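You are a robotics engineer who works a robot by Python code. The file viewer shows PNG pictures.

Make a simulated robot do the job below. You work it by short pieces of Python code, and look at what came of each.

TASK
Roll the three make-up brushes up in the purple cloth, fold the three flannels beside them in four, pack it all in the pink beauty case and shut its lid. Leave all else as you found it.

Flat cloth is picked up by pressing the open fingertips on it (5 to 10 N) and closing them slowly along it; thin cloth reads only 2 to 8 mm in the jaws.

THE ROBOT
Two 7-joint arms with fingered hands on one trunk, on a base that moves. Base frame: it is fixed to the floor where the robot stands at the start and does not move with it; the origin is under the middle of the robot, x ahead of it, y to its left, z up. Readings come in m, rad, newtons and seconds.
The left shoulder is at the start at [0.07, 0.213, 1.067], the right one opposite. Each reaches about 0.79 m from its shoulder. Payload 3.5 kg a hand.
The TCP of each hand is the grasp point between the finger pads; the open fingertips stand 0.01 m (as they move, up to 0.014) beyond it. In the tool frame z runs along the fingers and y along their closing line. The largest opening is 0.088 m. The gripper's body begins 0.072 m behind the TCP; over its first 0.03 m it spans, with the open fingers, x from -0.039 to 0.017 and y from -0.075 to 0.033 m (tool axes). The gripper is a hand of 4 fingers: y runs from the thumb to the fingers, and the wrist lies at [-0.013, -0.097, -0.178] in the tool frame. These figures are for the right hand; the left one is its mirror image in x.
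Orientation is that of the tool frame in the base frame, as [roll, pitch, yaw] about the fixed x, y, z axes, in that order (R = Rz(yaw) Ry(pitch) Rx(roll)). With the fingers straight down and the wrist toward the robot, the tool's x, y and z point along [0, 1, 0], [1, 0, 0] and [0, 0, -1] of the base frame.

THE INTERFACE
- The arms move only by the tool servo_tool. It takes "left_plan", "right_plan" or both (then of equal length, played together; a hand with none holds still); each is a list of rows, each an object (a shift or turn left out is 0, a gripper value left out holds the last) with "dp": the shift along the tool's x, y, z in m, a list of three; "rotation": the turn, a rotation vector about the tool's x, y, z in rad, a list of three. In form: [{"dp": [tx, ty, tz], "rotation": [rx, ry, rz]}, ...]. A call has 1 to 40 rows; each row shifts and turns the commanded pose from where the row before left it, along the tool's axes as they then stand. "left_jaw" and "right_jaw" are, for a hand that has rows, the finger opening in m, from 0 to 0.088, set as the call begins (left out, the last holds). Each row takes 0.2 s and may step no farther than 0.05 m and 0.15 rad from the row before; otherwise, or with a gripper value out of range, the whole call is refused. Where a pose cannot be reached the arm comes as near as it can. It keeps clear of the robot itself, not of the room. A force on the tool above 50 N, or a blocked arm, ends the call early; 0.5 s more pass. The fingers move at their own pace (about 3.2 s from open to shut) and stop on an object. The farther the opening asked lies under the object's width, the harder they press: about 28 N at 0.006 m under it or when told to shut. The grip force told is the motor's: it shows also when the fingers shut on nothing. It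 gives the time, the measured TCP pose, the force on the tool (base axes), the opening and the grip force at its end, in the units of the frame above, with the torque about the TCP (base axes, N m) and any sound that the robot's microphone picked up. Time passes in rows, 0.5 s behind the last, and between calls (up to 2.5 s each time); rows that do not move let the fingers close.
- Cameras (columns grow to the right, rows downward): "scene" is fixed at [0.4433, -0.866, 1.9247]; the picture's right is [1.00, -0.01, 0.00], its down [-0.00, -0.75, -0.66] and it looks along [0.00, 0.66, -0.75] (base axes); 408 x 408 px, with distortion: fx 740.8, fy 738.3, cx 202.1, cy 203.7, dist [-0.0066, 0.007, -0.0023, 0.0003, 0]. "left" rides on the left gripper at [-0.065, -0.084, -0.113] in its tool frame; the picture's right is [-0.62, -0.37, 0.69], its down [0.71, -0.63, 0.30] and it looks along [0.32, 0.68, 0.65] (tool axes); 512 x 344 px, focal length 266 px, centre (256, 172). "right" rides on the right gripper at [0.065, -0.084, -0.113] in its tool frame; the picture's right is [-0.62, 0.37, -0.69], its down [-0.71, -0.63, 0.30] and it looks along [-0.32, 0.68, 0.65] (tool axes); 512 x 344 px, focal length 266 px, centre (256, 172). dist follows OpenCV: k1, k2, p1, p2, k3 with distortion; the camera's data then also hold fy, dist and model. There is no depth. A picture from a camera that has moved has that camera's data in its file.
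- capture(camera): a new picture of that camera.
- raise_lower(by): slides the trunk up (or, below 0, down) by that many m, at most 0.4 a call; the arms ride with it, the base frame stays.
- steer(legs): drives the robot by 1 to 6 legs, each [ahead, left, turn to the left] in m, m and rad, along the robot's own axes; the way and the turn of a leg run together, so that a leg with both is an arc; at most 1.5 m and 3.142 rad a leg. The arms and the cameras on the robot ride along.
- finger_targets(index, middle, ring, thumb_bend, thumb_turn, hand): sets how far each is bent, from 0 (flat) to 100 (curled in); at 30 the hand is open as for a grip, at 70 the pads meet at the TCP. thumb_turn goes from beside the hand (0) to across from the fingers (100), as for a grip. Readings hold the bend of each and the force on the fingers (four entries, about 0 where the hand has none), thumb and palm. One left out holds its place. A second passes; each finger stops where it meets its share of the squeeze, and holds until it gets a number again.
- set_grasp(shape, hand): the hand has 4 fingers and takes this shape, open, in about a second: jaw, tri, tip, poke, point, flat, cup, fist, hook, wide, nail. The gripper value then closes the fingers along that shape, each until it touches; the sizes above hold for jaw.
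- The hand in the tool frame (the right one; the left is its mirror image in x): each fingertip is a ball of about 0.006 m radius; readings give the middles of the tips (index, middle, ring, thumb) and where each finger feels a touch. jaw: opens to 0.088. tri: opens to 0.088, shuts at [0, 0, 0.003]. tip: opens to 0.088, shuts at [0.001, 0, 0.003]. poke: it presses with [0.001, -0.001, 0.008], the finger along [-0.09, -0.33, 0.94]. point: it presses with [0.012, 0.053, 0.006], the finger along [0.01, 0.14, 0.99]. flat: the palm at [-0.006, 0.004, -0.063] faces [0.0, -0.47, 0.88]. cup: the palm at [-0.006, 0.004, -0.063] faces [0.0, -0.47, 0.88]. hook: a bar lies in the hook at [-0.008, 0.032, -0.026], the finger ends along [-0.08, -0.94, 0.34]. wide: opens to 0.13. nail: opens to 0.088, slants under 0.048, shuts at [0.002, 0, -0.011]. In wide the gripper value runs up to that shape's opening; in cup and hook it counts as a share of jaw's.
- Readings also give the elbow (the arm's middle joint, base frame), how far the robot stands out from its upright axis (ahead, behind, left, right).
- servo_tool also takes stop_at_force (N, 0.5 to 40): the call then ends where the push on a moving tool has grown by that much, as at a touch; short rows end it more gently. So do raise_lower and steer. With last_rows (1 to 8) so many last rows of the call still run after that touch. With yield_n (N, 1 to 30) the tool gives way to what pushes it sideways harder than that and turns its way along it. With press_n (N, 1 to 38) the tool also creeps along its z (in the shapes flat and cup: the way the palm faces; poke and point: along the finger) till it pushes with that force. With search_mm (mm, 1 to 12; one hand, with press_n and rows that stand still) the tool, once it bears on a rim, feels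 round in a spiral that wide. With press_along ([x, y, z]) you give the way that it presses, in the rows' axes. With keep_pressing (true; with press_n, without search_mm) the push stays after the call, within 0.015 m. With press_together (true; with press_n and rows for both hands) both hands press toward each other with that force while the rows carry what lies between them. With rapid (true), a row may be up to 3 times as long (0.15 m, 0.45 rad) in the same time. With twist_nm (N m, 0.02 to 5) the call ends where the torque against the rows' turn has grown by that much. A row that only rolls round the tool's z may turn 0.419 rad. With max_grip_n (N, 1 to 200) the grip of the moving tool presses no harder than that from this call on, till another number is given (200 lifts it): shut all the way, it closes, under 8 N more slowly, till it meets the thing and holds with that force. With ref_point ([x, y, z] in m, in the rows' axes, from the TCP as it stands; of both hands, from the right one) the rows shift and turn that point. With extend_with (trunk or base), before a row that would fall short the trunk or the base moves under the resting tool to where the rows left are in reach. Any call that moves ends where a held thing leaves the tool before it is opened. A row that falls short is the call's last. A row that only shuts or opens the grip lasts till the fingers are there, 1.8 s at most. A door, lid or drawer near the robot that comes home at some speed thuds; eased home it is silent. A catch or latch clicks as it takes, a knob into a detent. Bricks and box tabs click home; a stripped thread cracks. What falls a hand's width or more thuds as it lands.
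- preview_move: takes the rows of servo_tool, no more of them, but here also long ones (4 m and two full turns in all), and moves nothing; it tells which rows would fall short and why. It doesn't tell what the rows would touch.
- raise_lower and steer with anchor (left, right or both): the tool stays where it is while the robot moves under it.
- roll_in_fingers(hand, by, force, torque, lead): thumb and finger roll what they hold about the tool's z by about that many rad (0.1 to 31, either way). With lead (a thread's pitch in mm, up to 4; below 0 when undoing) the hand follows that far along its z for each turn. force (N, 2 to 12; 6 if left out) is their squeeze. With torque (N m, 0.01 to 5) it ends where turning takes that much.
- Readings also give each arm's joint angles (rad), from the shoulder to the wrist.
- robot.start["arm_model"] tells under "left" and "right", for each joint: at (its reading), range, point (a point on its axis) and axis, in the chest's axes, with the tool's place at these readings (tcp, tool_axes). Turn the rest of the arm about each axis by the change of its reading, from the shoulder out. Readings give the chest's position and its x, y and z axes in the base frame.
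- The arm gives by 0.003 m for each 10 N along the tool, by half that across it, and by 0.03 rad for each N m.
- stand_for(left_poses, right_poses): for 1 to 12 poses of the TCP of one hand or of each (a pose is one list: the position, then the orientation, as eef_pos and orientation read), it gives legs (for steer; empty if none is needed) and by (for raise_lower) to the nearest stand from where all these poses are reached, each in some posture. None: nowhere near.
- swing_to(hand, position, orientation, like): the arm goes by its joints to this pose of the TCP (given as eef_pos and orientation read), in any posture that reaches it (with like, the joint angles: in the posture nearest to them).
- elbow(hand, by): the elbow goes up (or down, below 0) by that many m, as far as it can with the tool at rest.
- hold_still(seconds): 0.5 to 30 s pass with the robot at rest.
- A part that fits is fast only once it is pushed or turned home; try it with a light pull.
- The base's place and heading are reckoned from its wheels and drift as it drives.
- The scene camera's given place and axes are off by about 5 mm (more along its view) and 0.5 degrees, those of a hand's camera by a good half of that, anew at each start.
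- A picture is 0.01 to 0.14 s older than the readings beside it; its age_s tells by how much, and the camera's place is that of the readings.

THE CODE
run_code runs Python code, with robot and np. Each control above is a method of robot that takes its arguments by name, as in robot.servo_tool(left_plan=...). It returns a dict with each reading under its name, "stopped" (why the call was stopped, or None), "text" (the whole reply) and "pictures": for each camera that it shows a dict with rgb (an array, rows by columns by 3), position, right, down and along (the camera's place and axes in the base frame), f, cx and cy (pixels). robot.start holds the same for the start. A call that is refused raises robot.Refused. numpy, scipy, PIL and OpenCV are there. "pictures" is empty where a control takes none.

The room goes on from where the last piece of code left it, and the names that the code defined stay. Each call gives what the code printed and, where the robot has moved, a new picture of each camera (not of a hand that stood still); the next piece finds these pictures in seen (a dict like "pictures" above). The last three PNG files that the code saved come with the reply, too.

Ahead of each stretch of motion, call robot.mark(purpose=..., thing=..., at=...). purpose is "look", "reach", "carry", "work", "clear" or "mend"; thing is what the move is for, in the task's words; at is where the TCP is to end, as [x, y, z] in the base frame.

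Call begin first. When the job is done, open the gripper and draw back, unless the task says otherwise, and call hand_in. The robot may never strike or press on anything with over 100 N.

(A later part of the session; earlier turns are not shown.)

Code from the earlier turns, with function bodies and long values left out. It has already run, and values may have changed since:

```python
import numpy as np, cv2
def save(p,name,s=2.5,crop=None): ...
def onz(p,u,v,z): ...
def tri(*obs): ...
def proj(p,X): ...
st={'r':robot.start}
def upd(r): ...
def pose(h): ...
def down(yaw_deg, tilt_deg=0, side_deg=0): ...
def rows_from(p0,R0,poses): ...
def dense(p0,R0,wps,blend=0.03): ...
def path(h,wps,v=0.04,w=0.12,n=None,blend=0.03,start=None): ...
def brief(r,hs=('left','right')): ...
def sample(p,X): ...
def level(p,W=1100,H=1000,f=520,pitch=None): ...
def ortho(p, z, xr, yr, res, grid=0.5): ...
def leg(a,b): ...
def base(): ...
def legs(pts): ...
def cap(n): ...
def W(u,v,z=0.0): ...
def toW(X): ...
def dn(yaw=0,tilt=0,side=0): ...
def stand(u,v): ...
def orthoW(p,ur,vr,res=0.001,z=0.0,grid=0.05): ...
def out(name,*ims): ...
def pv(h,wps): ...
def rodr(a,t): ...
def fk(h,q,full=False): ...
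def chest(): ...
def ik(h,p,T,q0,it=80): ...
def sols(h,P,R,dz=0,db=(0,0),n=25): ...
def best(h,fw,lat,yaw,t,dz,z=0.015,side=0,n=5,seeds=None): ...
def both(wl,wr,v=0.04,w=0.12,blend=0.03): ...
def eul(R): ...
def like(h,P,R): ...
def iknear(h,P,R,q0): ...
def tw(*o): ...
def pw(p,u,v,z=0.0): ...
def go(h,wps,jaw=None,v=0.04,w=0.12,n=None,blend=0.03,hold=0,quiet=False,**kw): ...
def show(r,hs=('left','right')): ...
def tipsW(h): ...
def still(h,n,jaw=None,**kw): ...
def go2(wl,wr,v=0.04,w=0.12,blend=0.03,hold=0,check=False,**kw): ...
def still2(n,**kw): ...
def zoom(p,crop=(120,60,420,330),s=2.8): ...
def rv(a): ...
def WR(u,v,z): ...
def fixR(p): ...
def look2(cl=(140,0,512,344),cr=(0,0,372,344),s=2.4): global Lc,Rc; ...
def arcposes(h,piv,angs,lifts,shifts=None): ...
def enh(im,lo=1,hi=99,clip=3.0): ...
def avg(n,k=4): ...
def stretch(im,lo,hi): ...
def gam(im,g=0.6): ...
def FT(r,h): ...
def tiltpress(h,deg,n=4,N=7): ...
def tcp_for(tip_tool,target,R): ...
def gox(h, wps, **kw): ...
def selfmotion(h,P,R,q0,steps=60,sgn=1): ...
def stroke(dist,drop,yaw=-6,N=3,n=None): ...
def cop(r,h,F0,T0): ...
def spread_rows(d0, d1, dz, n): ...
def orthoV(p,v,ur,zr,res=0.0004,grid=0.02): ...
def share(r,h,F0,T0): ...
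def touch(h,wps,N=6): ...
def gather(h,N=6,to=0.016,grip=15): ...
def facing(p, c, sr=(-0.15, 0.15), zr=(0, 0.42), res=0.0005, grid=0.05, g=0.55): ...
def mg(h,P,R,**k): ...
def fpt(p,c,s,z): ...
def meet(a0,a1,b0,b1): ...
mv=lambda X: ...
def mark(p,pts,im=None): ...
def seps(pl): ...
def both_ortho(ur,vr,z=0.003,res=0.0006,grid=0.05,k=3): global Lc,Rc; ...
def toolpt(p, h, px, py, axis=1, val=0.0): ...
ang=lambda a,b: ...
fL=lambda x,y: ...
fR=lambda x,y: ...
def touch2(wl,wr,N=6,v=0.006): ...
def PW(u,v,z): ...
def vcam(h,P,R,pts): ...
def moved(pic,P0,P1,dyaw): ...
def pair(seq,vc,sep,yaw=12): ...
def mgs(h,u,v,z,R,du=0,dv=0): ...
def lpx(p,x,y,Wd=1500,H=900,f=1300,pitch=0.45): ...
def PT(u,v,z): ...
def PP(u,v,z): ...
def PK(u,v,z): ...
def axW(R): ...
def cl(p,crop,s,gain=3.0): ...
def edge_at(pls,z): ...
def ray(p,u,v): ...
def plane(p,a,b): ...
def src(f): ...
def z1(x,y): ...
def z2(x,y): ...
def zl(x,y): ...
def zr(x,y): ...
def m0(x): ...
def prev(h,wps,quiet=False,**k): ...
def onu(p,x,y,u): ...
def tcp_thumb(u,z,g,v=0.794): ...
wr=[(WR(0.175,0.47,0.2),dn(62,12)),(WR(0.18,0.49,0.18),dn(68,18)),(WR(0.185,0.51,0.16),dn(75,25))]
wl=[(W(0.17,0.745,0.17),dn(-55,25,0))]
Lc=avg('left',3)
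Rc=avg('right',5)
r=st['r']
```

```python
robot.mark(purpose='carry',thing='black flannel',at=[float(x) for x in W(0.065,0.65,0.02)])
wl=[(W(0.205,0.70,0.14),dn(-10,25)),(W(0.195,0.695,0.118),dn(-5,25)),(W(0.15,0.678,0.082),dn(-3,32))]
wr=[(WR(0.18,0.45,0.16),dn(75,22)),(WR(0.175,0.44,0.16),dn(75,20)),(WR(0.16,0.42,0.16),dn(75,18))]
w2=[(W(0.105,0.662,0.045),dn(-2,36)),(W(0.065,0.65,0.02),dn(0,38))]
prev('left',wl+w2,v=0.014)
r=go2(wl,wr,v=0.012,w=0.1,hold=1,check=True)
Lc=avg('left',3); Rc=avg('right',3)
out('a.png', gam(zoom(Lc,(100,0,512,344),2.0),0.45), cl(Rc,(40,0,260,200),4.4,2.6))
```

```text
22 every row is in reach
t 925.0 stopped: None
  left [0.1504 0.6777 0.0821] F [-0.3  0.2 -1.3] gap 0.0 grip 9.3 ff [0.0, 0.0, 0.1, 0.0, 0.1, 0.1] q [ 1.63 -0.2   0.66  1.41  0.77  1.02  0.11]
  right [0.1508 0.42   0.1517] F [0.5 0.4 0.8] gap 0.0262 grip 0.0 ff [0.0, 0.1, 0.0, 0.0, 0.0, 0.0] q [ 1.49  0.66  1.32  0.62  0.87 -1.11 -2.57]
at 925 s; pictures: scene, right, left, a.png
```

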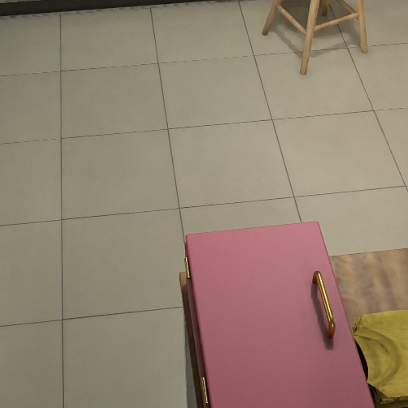

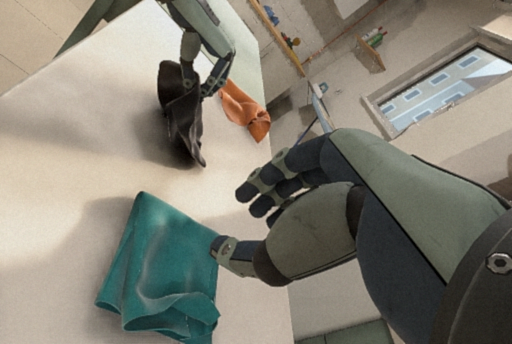

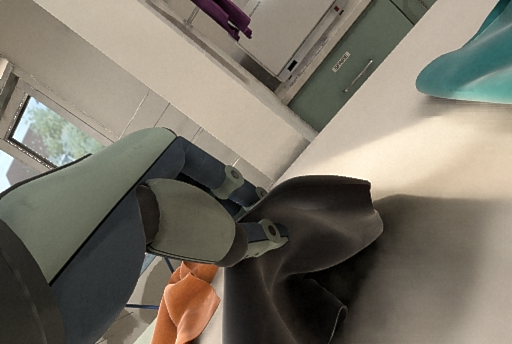

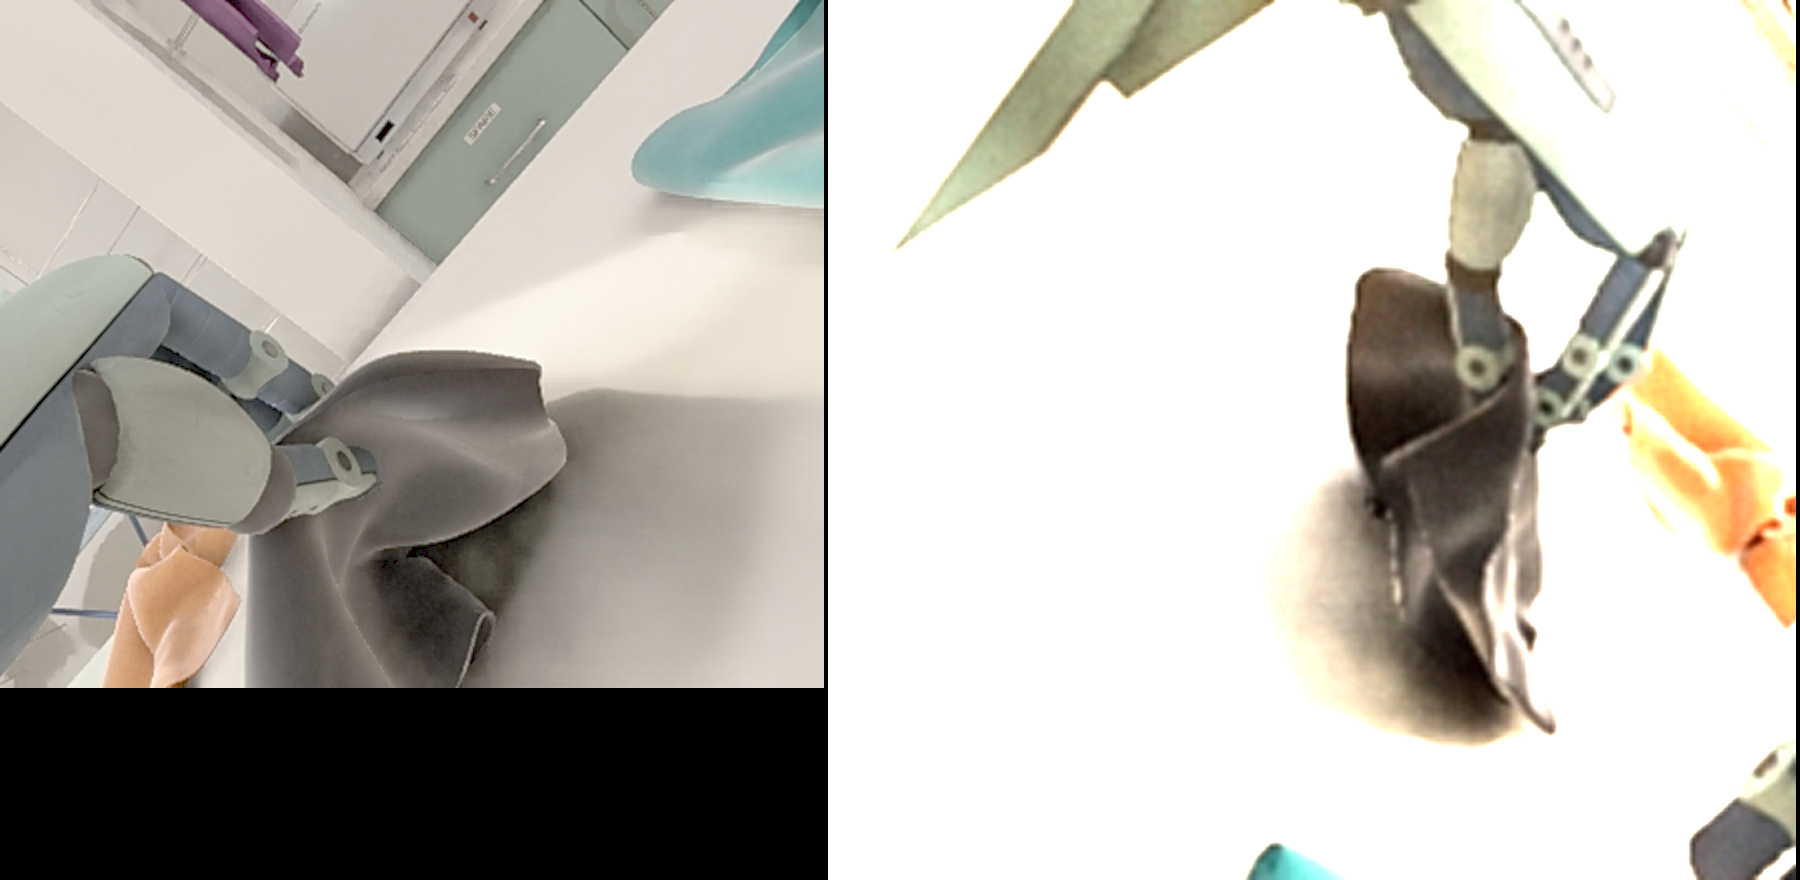

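```python
robot.mark(purpose='mend',thing='black flannel',at=[float(x) for x in W(0.095,0.62,0.025)])
wl=[(W(0.145,0.69,0.14),dn(-20,25)),(W(0.095,0.735,0.14),dn(-86,5))]
w2=[(W(0.095,0.725,0.115),dn(-86,2)),(W(0.095,0.68,0.085),dn(-86,-5)),(W(0.095,0.64,0.05),dn(-86,-10)),(W(0.095,0.615,0.026),dn(-86,-12))]
prev('left',wl+w2,v=0.014)
r=gox('left',wl,v=0.014,w=0.1,hold=4)
Lc=avg('left',3); Rc=avg('right',3)
out('a.png', gam(zoom(Lc,(100,0,512,344),2.0),0.45), cl(Rc,(40,0,260,200),4.4,2.6))
```

```text
27 every row is in reach
t 929.5 stopped: None
  left [0.0955 0.7343 0.1397] F [-0.  -0.2 -1.3] gap 0.0 grip 8.8 ff [0.1, 0.0, 0.1, 0.1, 0.0, 0.1] q [ 1.95 -0.07 -0.08  1.29 -0.9  -0.36 -0.99]
at 930 s; pictures: scene, left, a.png
```

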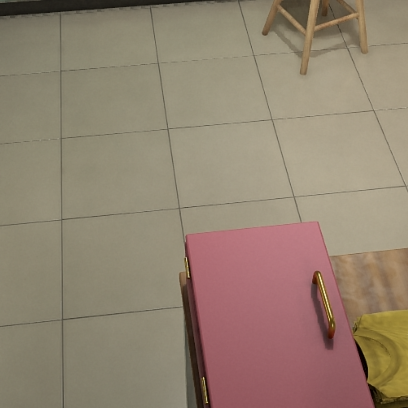

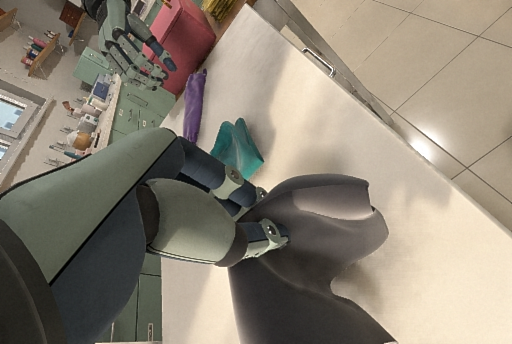

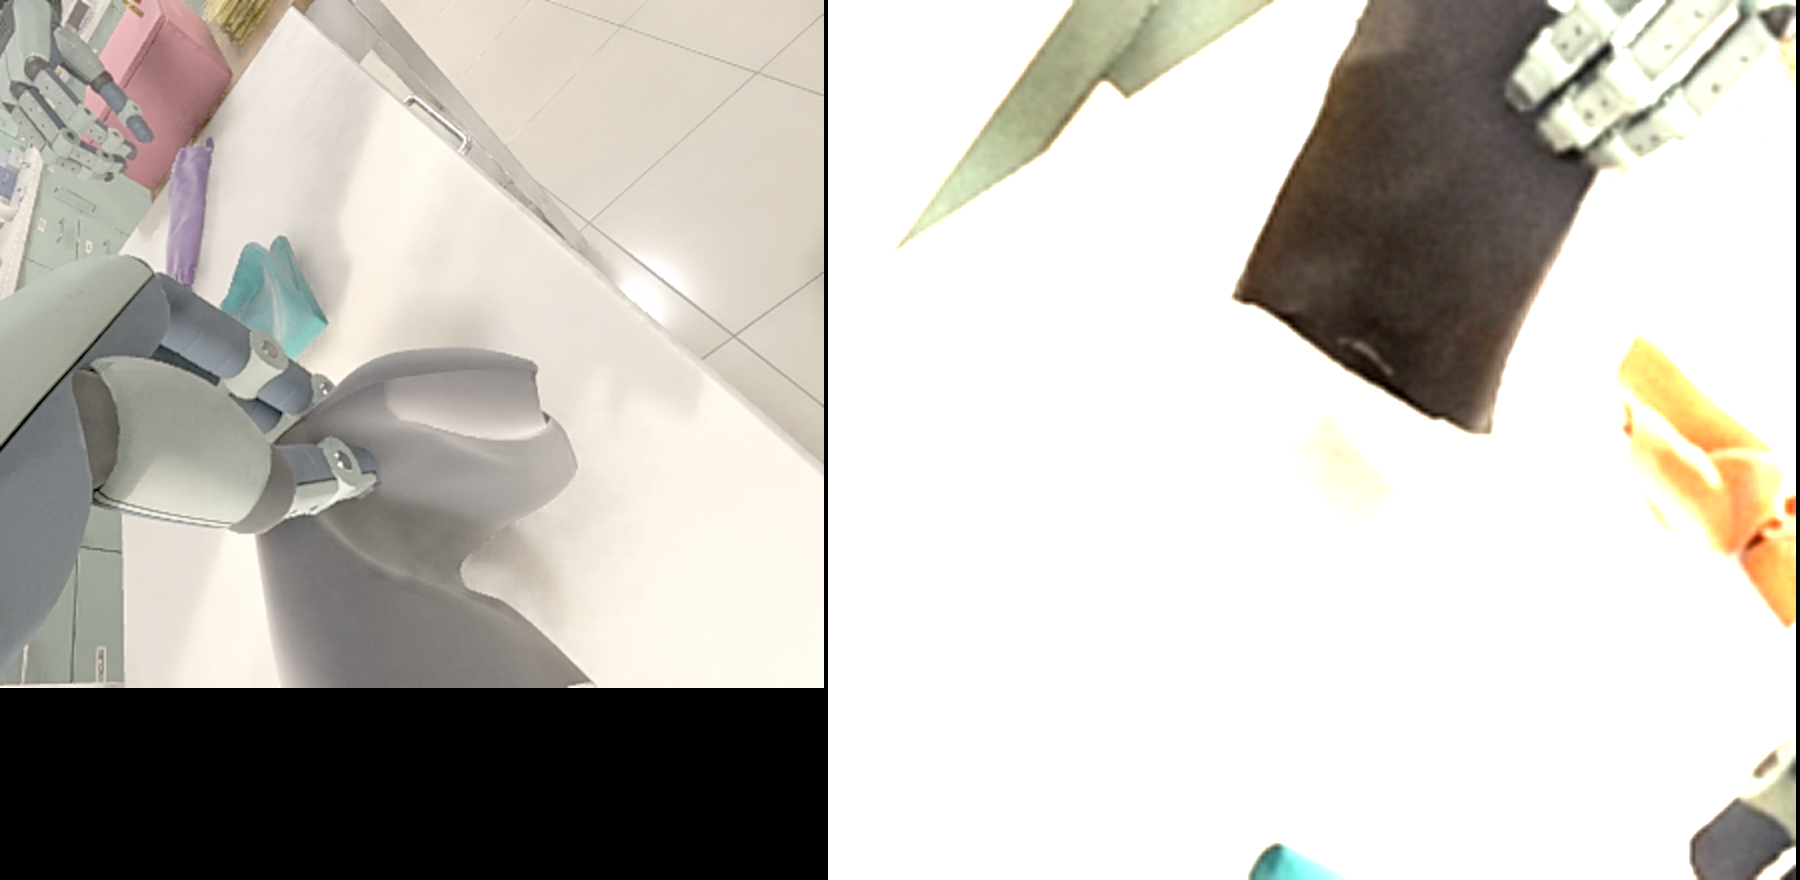

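```python
robot.mark(purpose='carry',thing='black flannel',at=[float(x) for x in W(0.105,0.612,0.026)])
w2=[(W(0.088,0.735,0.118),dn(-88,2)),(W(0.094,0.685,0.088),dn(-88,-5)),(W(0.10,0.64,0.052),dn(-88,-10)),(W(0.104,0.615,0.027),dn(-88,-12))]
prev('left',w2,v=0.014)
r=gox('left',w2,v=0.012,w=0.1,hold=2)
Lc=avg('left',3); Rc=avg('right',3)
out('a.png', gam(zoom(Lc,(100,0,512,344),2.0),0.45), cl(Rc,(40,20,260,220),4.4,2.6))
```

```text
14 every row is in reach
t 933.9 stopped: None
  left [0.104  0.6157 0.0275] F [-0.2 -0.2 -0.8] gap 0.0 grip 8.9 ff [0.0, 0.0, 0.0, 0.0, 0.0, 0.0] q [ 1.46 -0.38 -0.    0.53 -0.47 -0.7  -0.81]
at 934 s; pictures: scene, left, a.png
```

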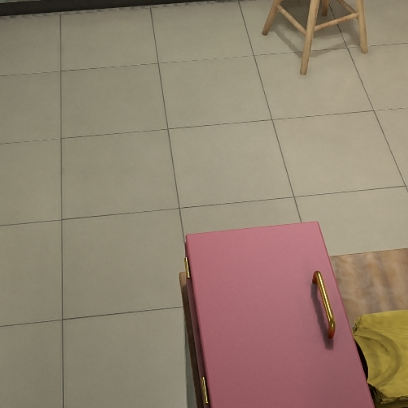

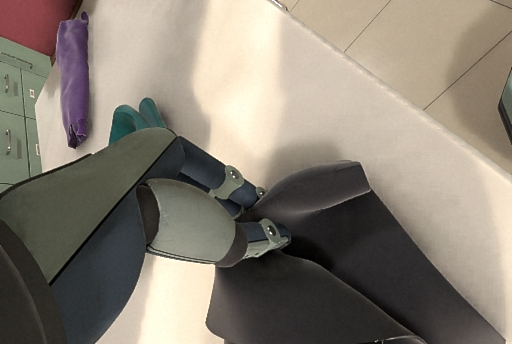

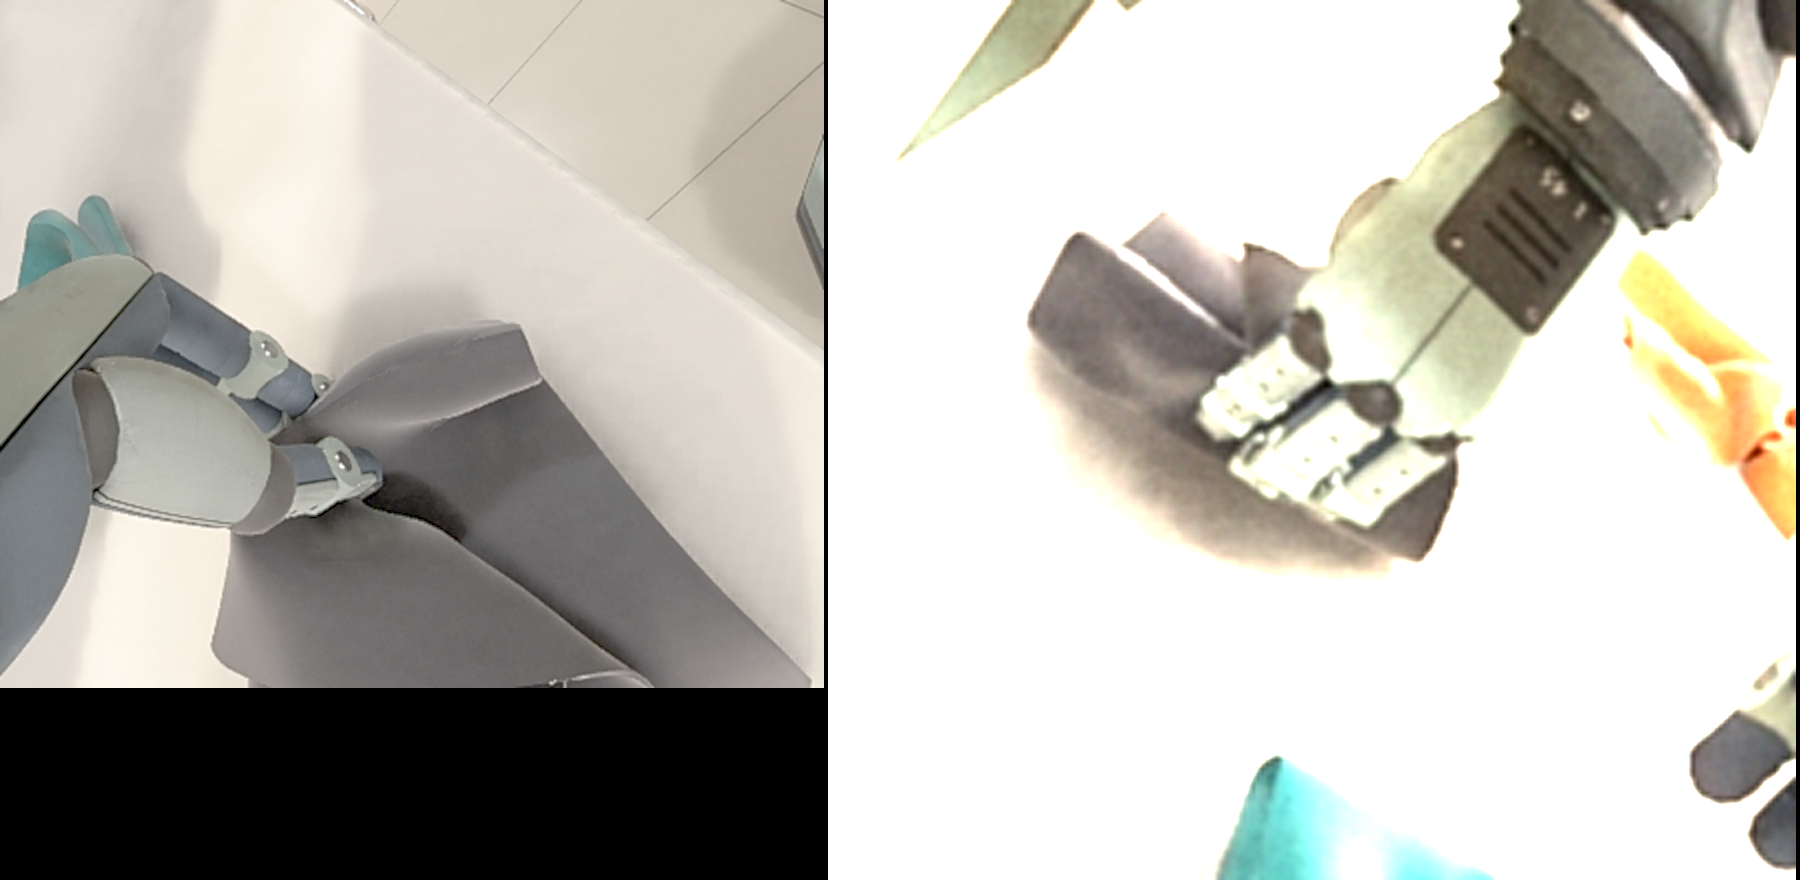

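```python
robot.mark(purpose='clear',thing='black flannel',at=[float(x) for x in W(0.11,0.68,0.11)])
r=go('left',[(W(0.104,0.604,0.026),dn(-88,-6))],jaw=0.04,n=6,hold=3)
L1=avg('left',2)
r=go('left',[(W(0.104,0.608,0.06),dn(-86,0)),(W(0.12,0.67,0.11),dn(-75,5))],v=0.02,hold=2)
Lc=avg('left',4); Rc=avg('right',4)
out('a.png', gam(zoom(Lc,(100,0,512,344),2.2),0.45), cl(Rc,(40,20,260,220),4.4,2.6))
out('b.png', gam(orthoW(Lc,(0.0,0.22),(0.56,0.78),0.0003,0.004,0.02),0.45), gam(orthoW(Rc,(0.0,0.22),(0.56,0.78),0.0003,0.004,0.02),0.45))
```

```text
t 935.7 stopped: None
  left [0.1037 0.6029 0.0255] F [ 0.   0.1 -0.8] gap 0.0397 grip 0.0 ff [0.0, 0.1, 0.1, 0.0, 0.0, 0.0] q [ 1.43 -0.34  0.05  0.51 -0.52 -0.64 -0.83]
t 938.4 stopped: None
  left [0.1199 0.6709 0.11  ] F [ 0.   0.  -1.1] gap 0.0397 grip 0.0 ff [0.0, 0.0, 0.0, 0.0, 0.0, 0.0] q [ 1.86 -0.19  0.01  1.17 -0.71 -0.22 -0.79]
at 938 s; pictures: scene, left, a.png, b.png
```

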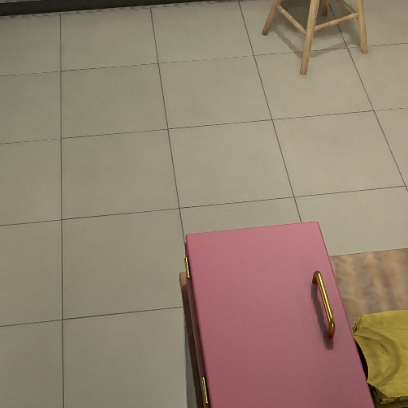

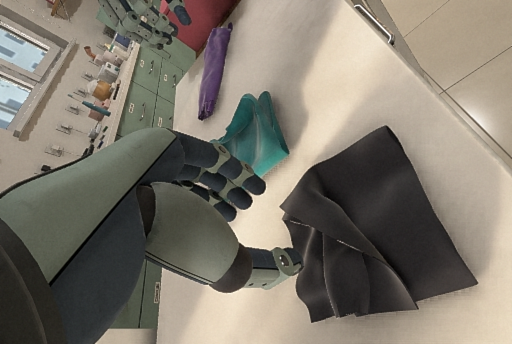

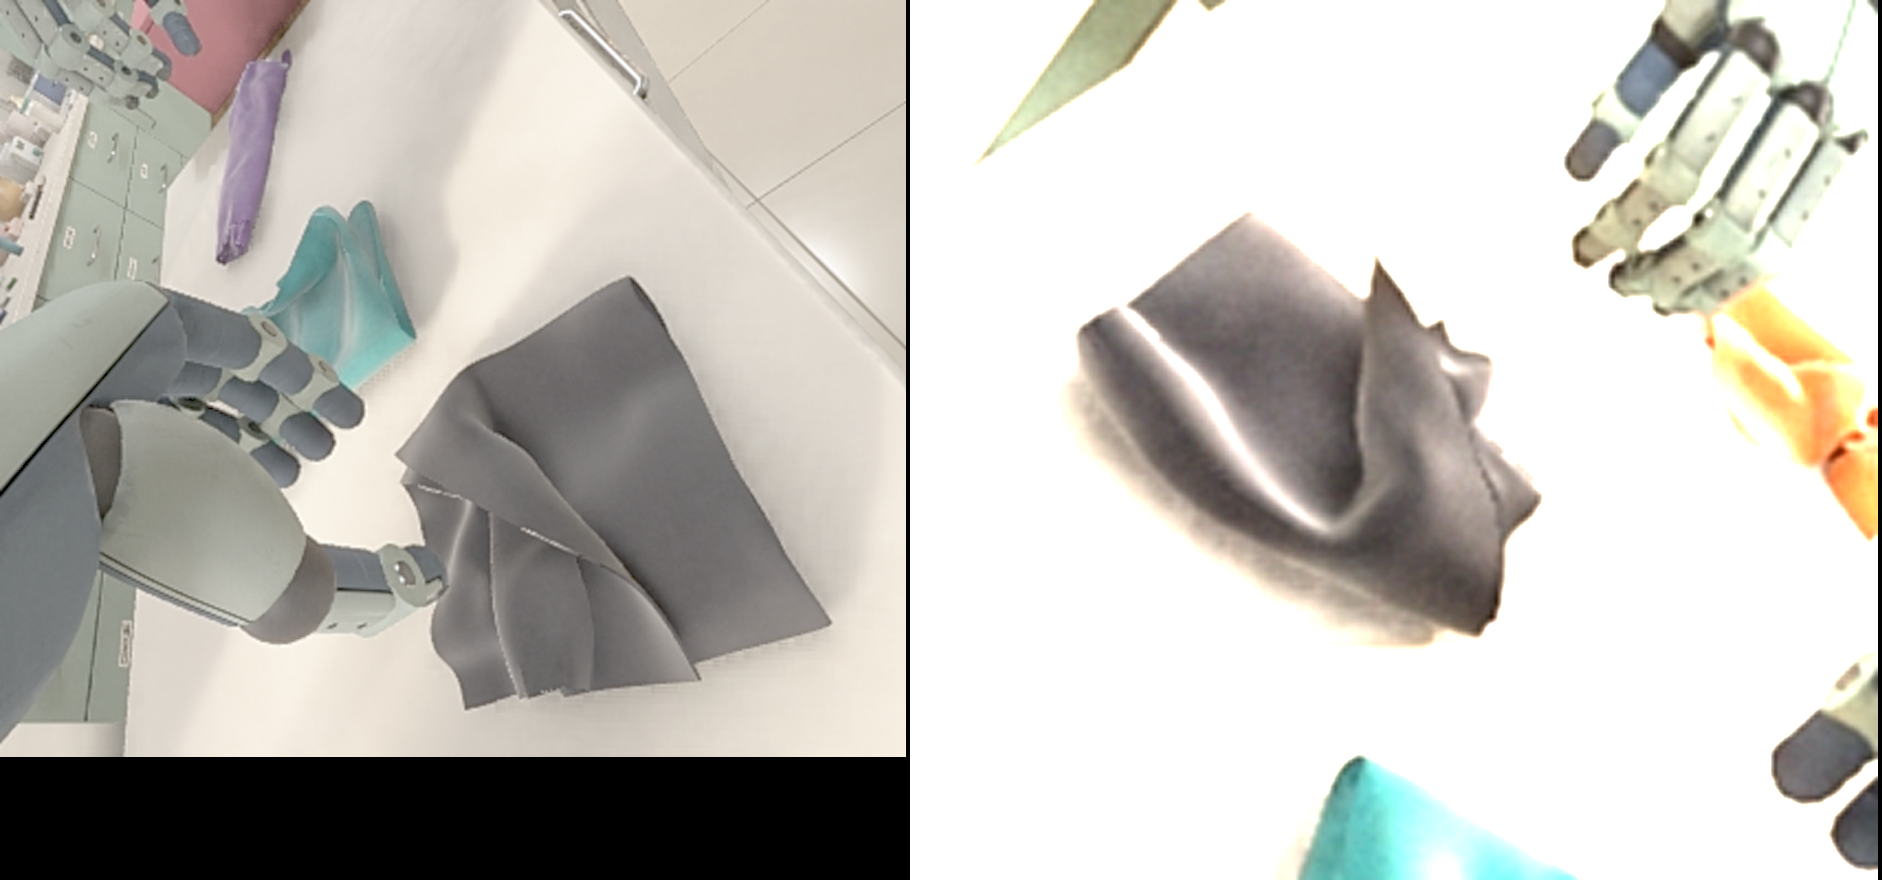

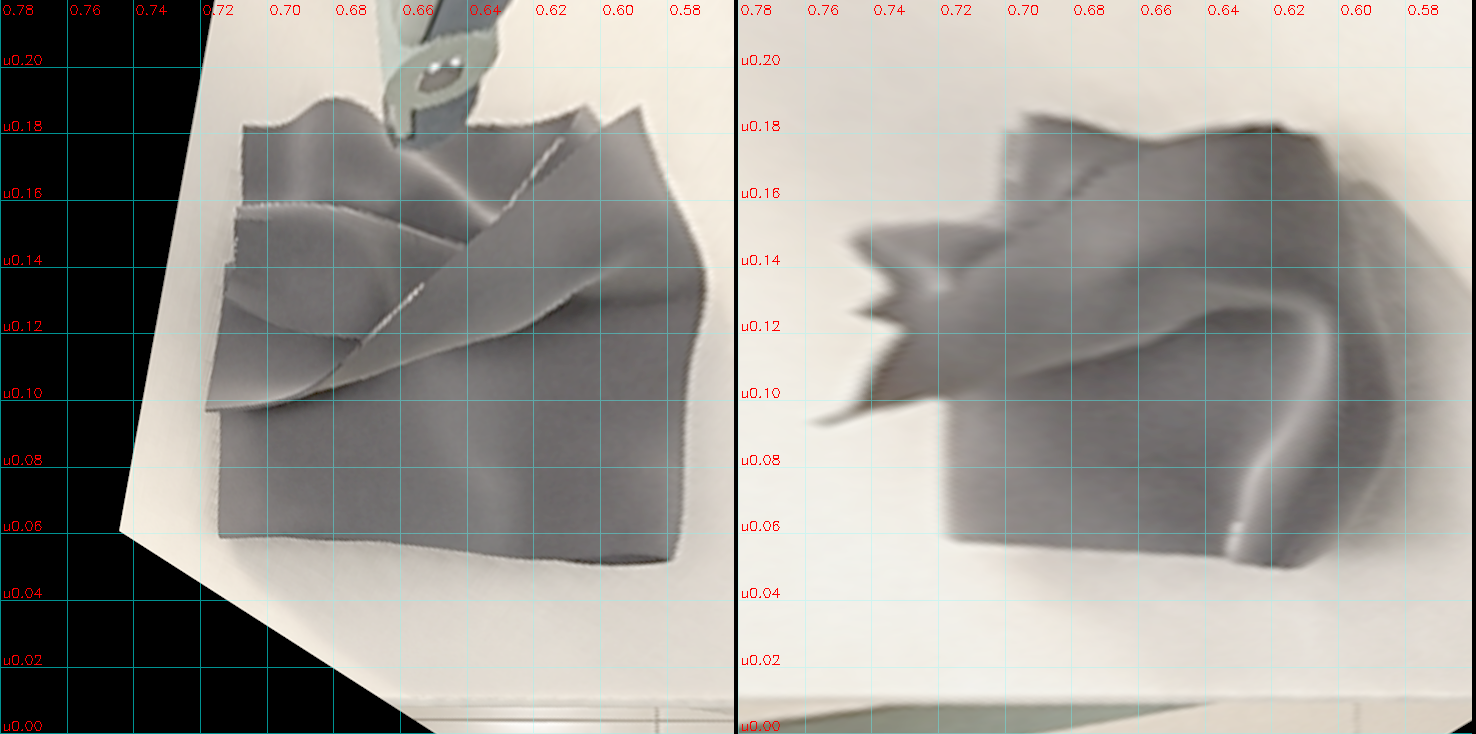

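```python
def zl(x,y): return (Lc,100+x/2.2,y/2.2)
def zr(x,y): return (Rc,40+(x-910)/4.4,20+y/4.4)
print('c1',tw(zl(700,680),zr(1378,260)))
print('c2',tw(zl(565,695),zr(1442,322)))
print('c3',tw(zl(522,697),zr(1490,360)))
print('c4',tw(zl(467,710),zr(1540,495)))
print('near spine',tw(zl(630,277),zr(1080,330)),tw(zl(665,330),zr(1120,310)))
print('near left',tw(zl(830,623),zr(1250,215)))
print('far spine',tw(zl(398,455),zr(1497,610)))
out('a.png', cl(avg('left',6),(270,110,490,335),4.4,2.8))
```

```text
c1 (array([0.0946, 0.7205, 0.0171]), [0.0018, 0.0018])
c2 (array([0.127 , 0.7148, 0.0211]), [0.004, 0.004])
c3 (array([0.1441, 0.7123, 0.0224]), [0.0013, 0.0013])
c4 (array([ 0.1893,  0.7061, -0.0058]), [0.0009, 0.0009])
near spine (array([0.051 , 0.5932, 0.0208]), [0.0007, 0.0007]) (array([0.0527, 0.6167, 0.0145]), [0.0014, 0.0014])
near left (array([0.0597, 0.7141, 0.0023]), [0.0004, 0.0004])
far spine (array([0.1748, 0.6022, 0.0198]), [0.0006, 0.0006])
at 938 s; pictures: a.png
```

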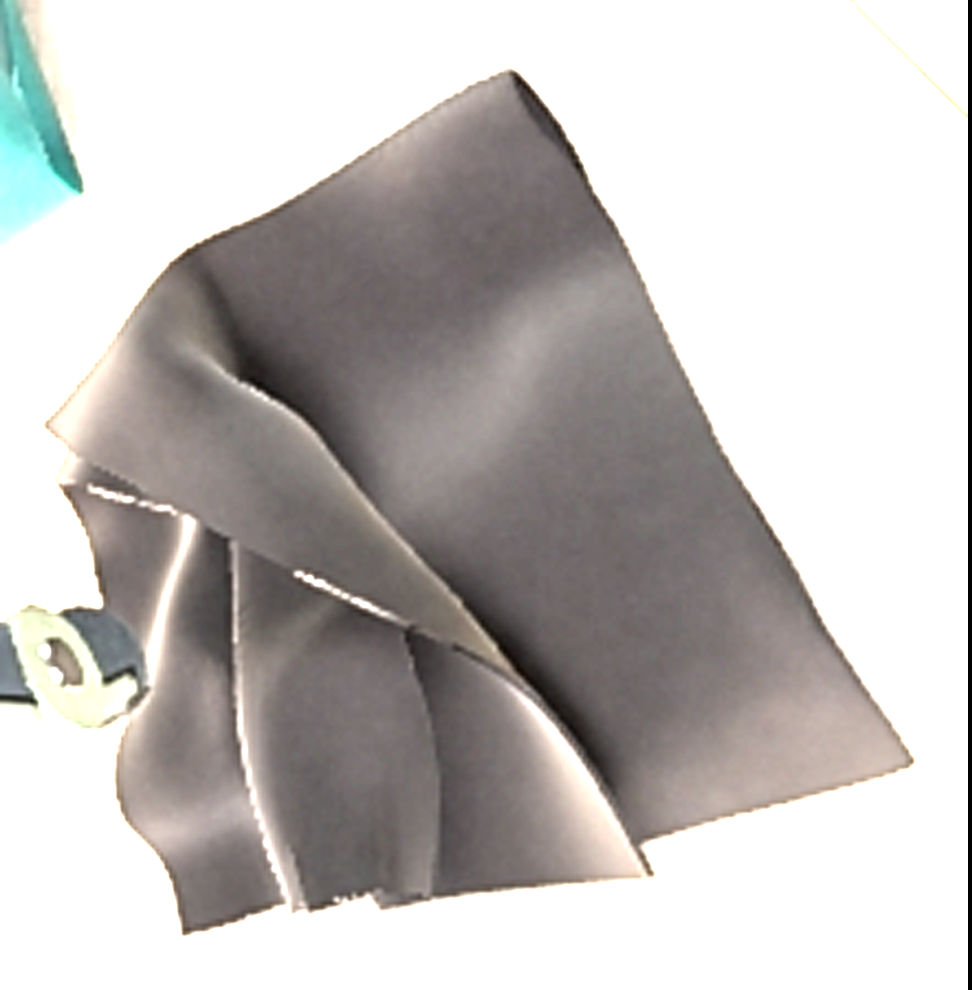

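```python
robot.mark(purpose='mend',thing='black flannel',at=[float(x) for x in W(0.2,0.69,0.04)])
Rs=dn(-12,22)
ys=axW(Rs)[1]
def tcp_th(P,R,g): return W(*(np.array(P)+(g/2+0.006)*axW(R)[1]))
wl=[(tcp_th((0.065,0.69,0.035),Rs,0.07),Rs)]
prev('left',wl+[(tcp_th((0.2,0.69,0.015),Rs,0.07),Rs)],v=0.02)
r=go('left',wl,jaw=0.07,v=0.015,hold=2)
Lc=avg('left',6)
out('a.png', cl(Lc,(180,60,480,344),3.6,2.8), gam(orthoW(Lc,(0.0,0.22),(0.56,0.78),0.0003,0.004,0.02),0.45))
```

```text
18 every row is in reach
t 941.1 stopped: None
  left [0.1009 0.6823 0.0504] F [ 0.1  0.2 -1.3] gap 0.0702 grip 0.0 ff [0.0, 0.0, 0.0, 0.0, 0.1, 0.0] q [ 1.7  -0.14  0.57  1.61  0.48  0.94 -0.08]
at 941 s; pictures: scene, left, a.png
```

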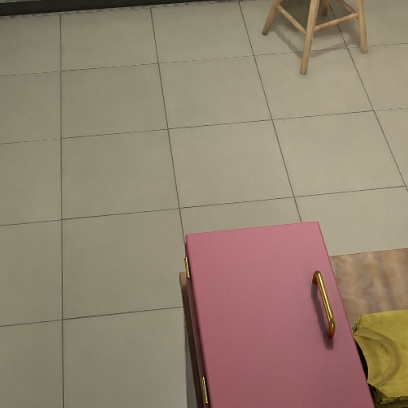

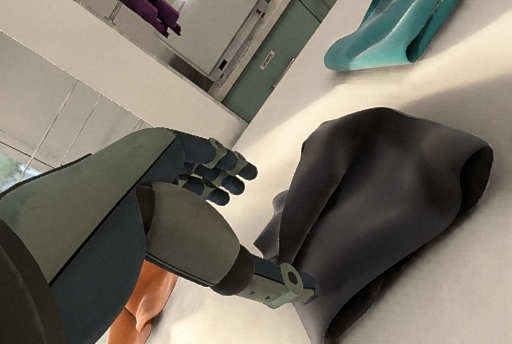

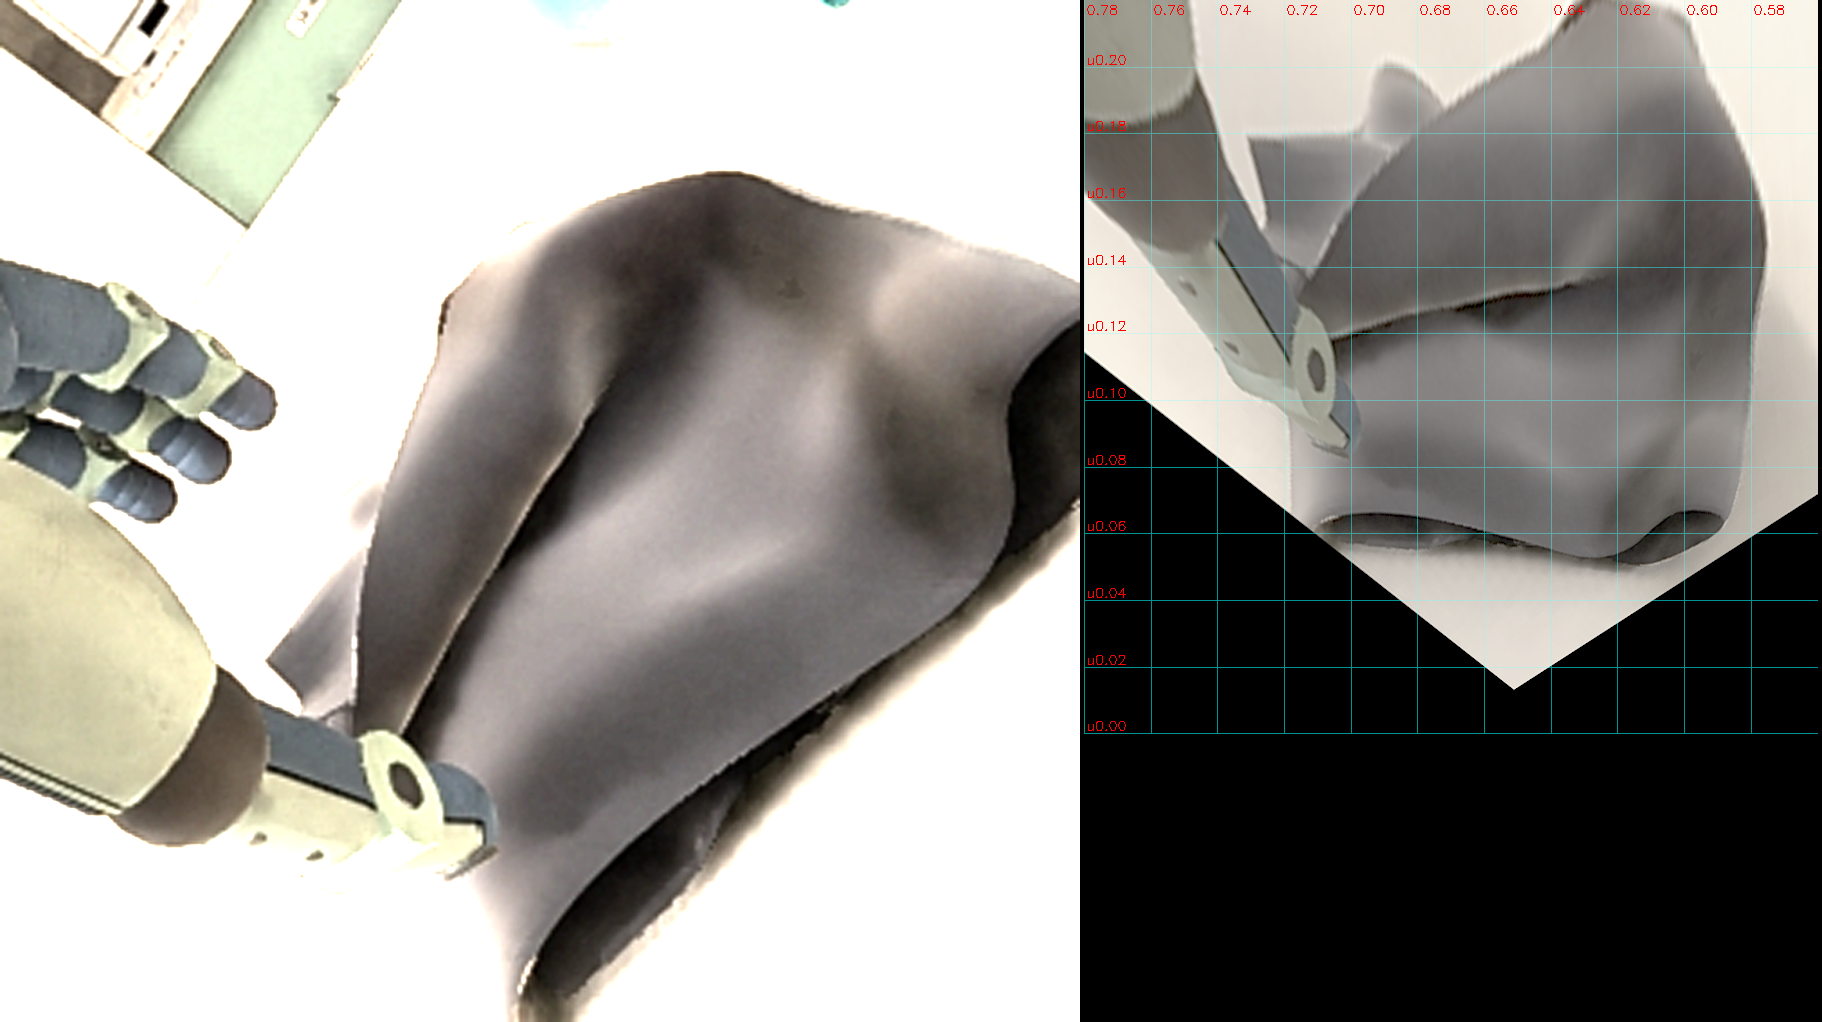

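```python
robot.mark(purpose='work',thing='black flannel',at=[float(x) for x in tcp_th((0.18,0.70,0.016),Rs,0.07)])
wl=[(tcp_th(p,Rs,0.07),Rs) for p in [(0.082,0.697,0.021),(0.12,0.699,0.022),(0.15,0.70,0.024)]]
r=go('left',wl,v=0.008,blend=0.01,hold=1)
Lc=avg('left',3); Rc=avg('right',3)
out('a.png', cl(Lc,(180,60,512,344),3.0,2.8), cl(Rc,(40,20,260,220),4.4,2.6))
```

```text
t 944.1 stopped: None
  left [0.1877 0.6916 0.0396] F [-0.2  0.2 -1. ] gap 0.0702 grip 0.1 ff [0.0, 0.0, 0.0, 0.0, 0.0, 0.0] q [ 1.62 -0.18  0.42  1.23  0.26  0.66 -0.2 ]
at 944 s; pictures: scene, left, a.png
```

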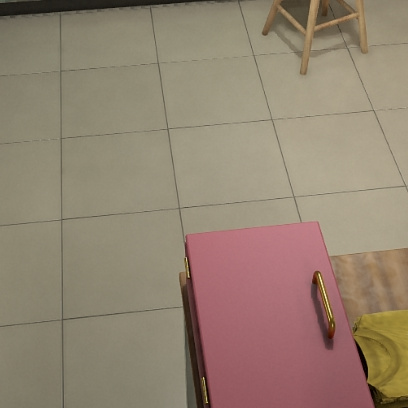

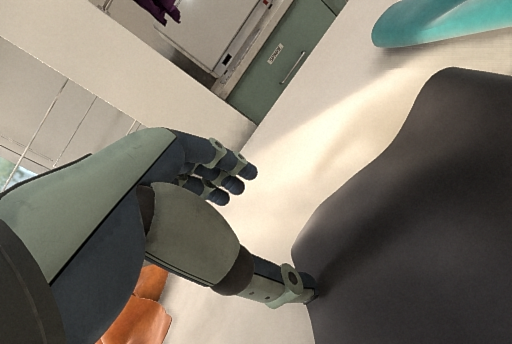

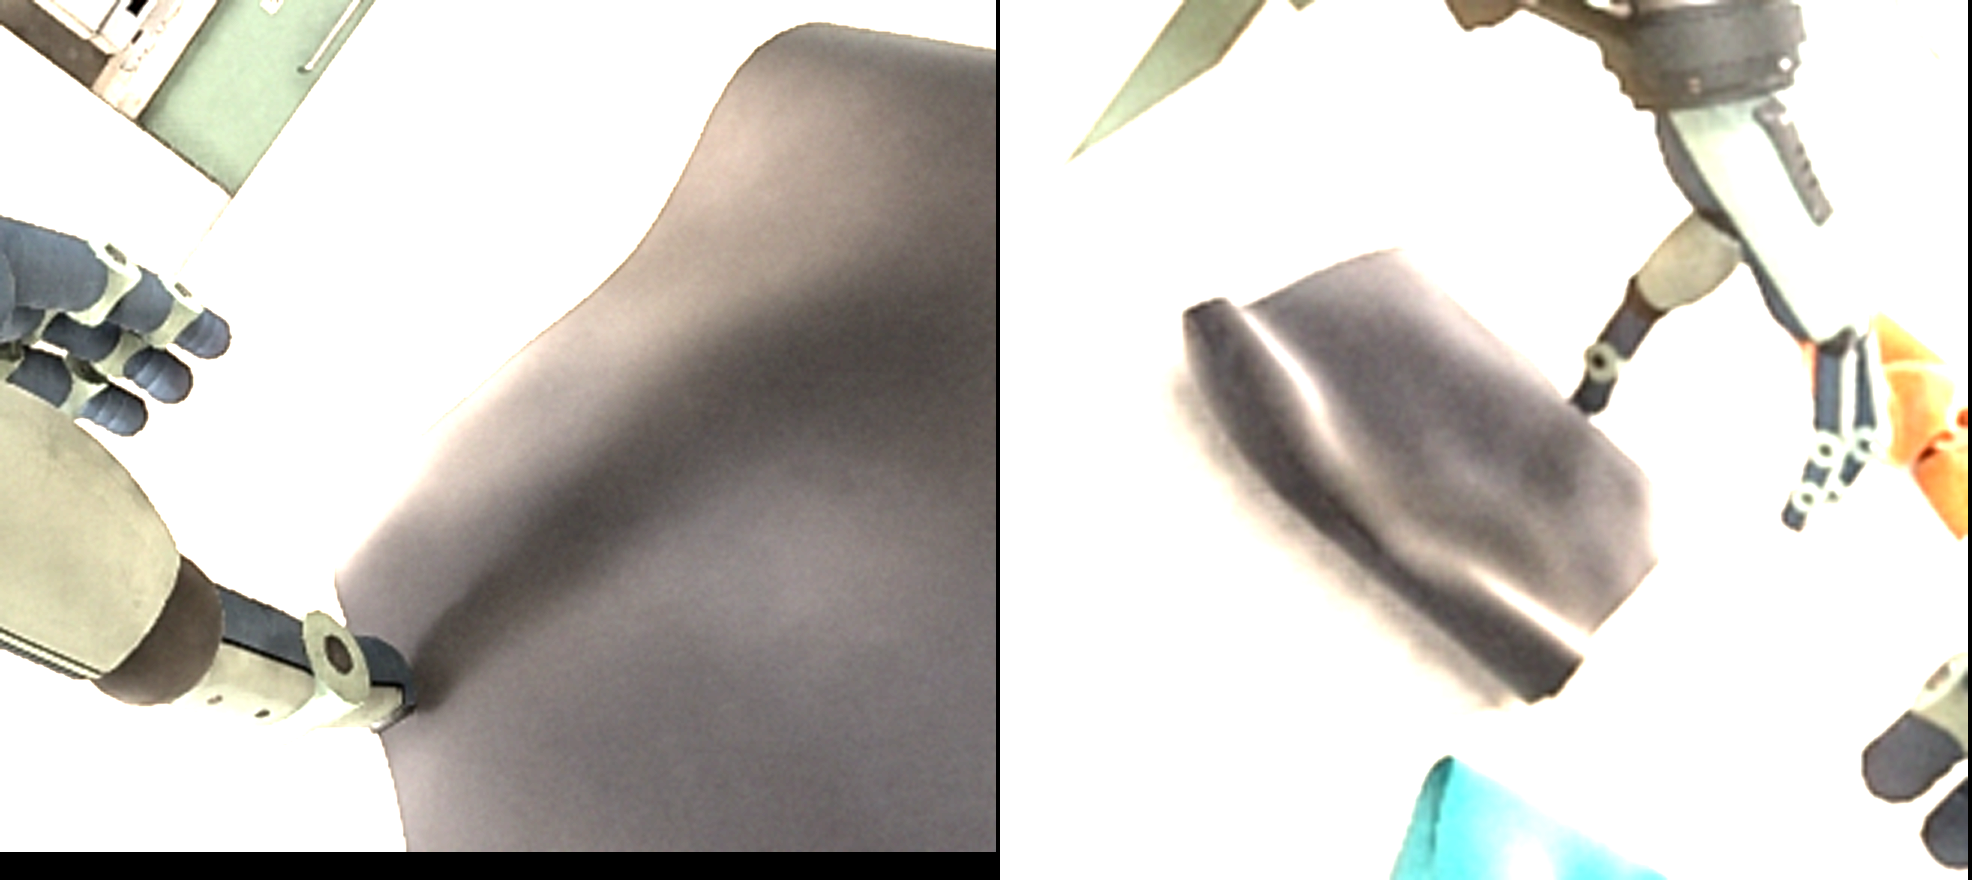

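```python
robot.mark(purpose='clear',thing='black flannel',at=[float(x) for x in W(0.2,0.76,0.11)])
r=go('left',[(W(0.19,0.71,0.07),dn(-20,15)),(W(0.19,0.755,0.11),dn(-70,8))],jaw=0.045,v=0.02,hold=2)
Lc=avg('left',5); Rc=avg('right',4)
out('a.png', cl(Lc,(230,0,512,280),3.4,2.6), cl(Rc,(40,20,260,220),4.4,2.6))
out('b.png', gam(orthoW(Lc,(0.04,0.26),(0.56,0.78),0.0003,0.006,0.02),0.45), gam(orthoW(Rc,(0.04,0.26),(0.56,0.78),0.0003,0.006,0.02),0.45))
```

```text
t 947.6 stopped: None
  left [0.1904 0.7556 0.11  ] F [ 0.1 -0.1 -1. ] gap 0.0454 grip 0.0 ff [0.0, 0.0, 0.0, 0.1, 0.0, 0.0] q [ 1.65  0.06  0.1   0.77 -0.74 -0.48 -0.8 ]
at 948 s; pictures: scene, left, a.png, b.png
```

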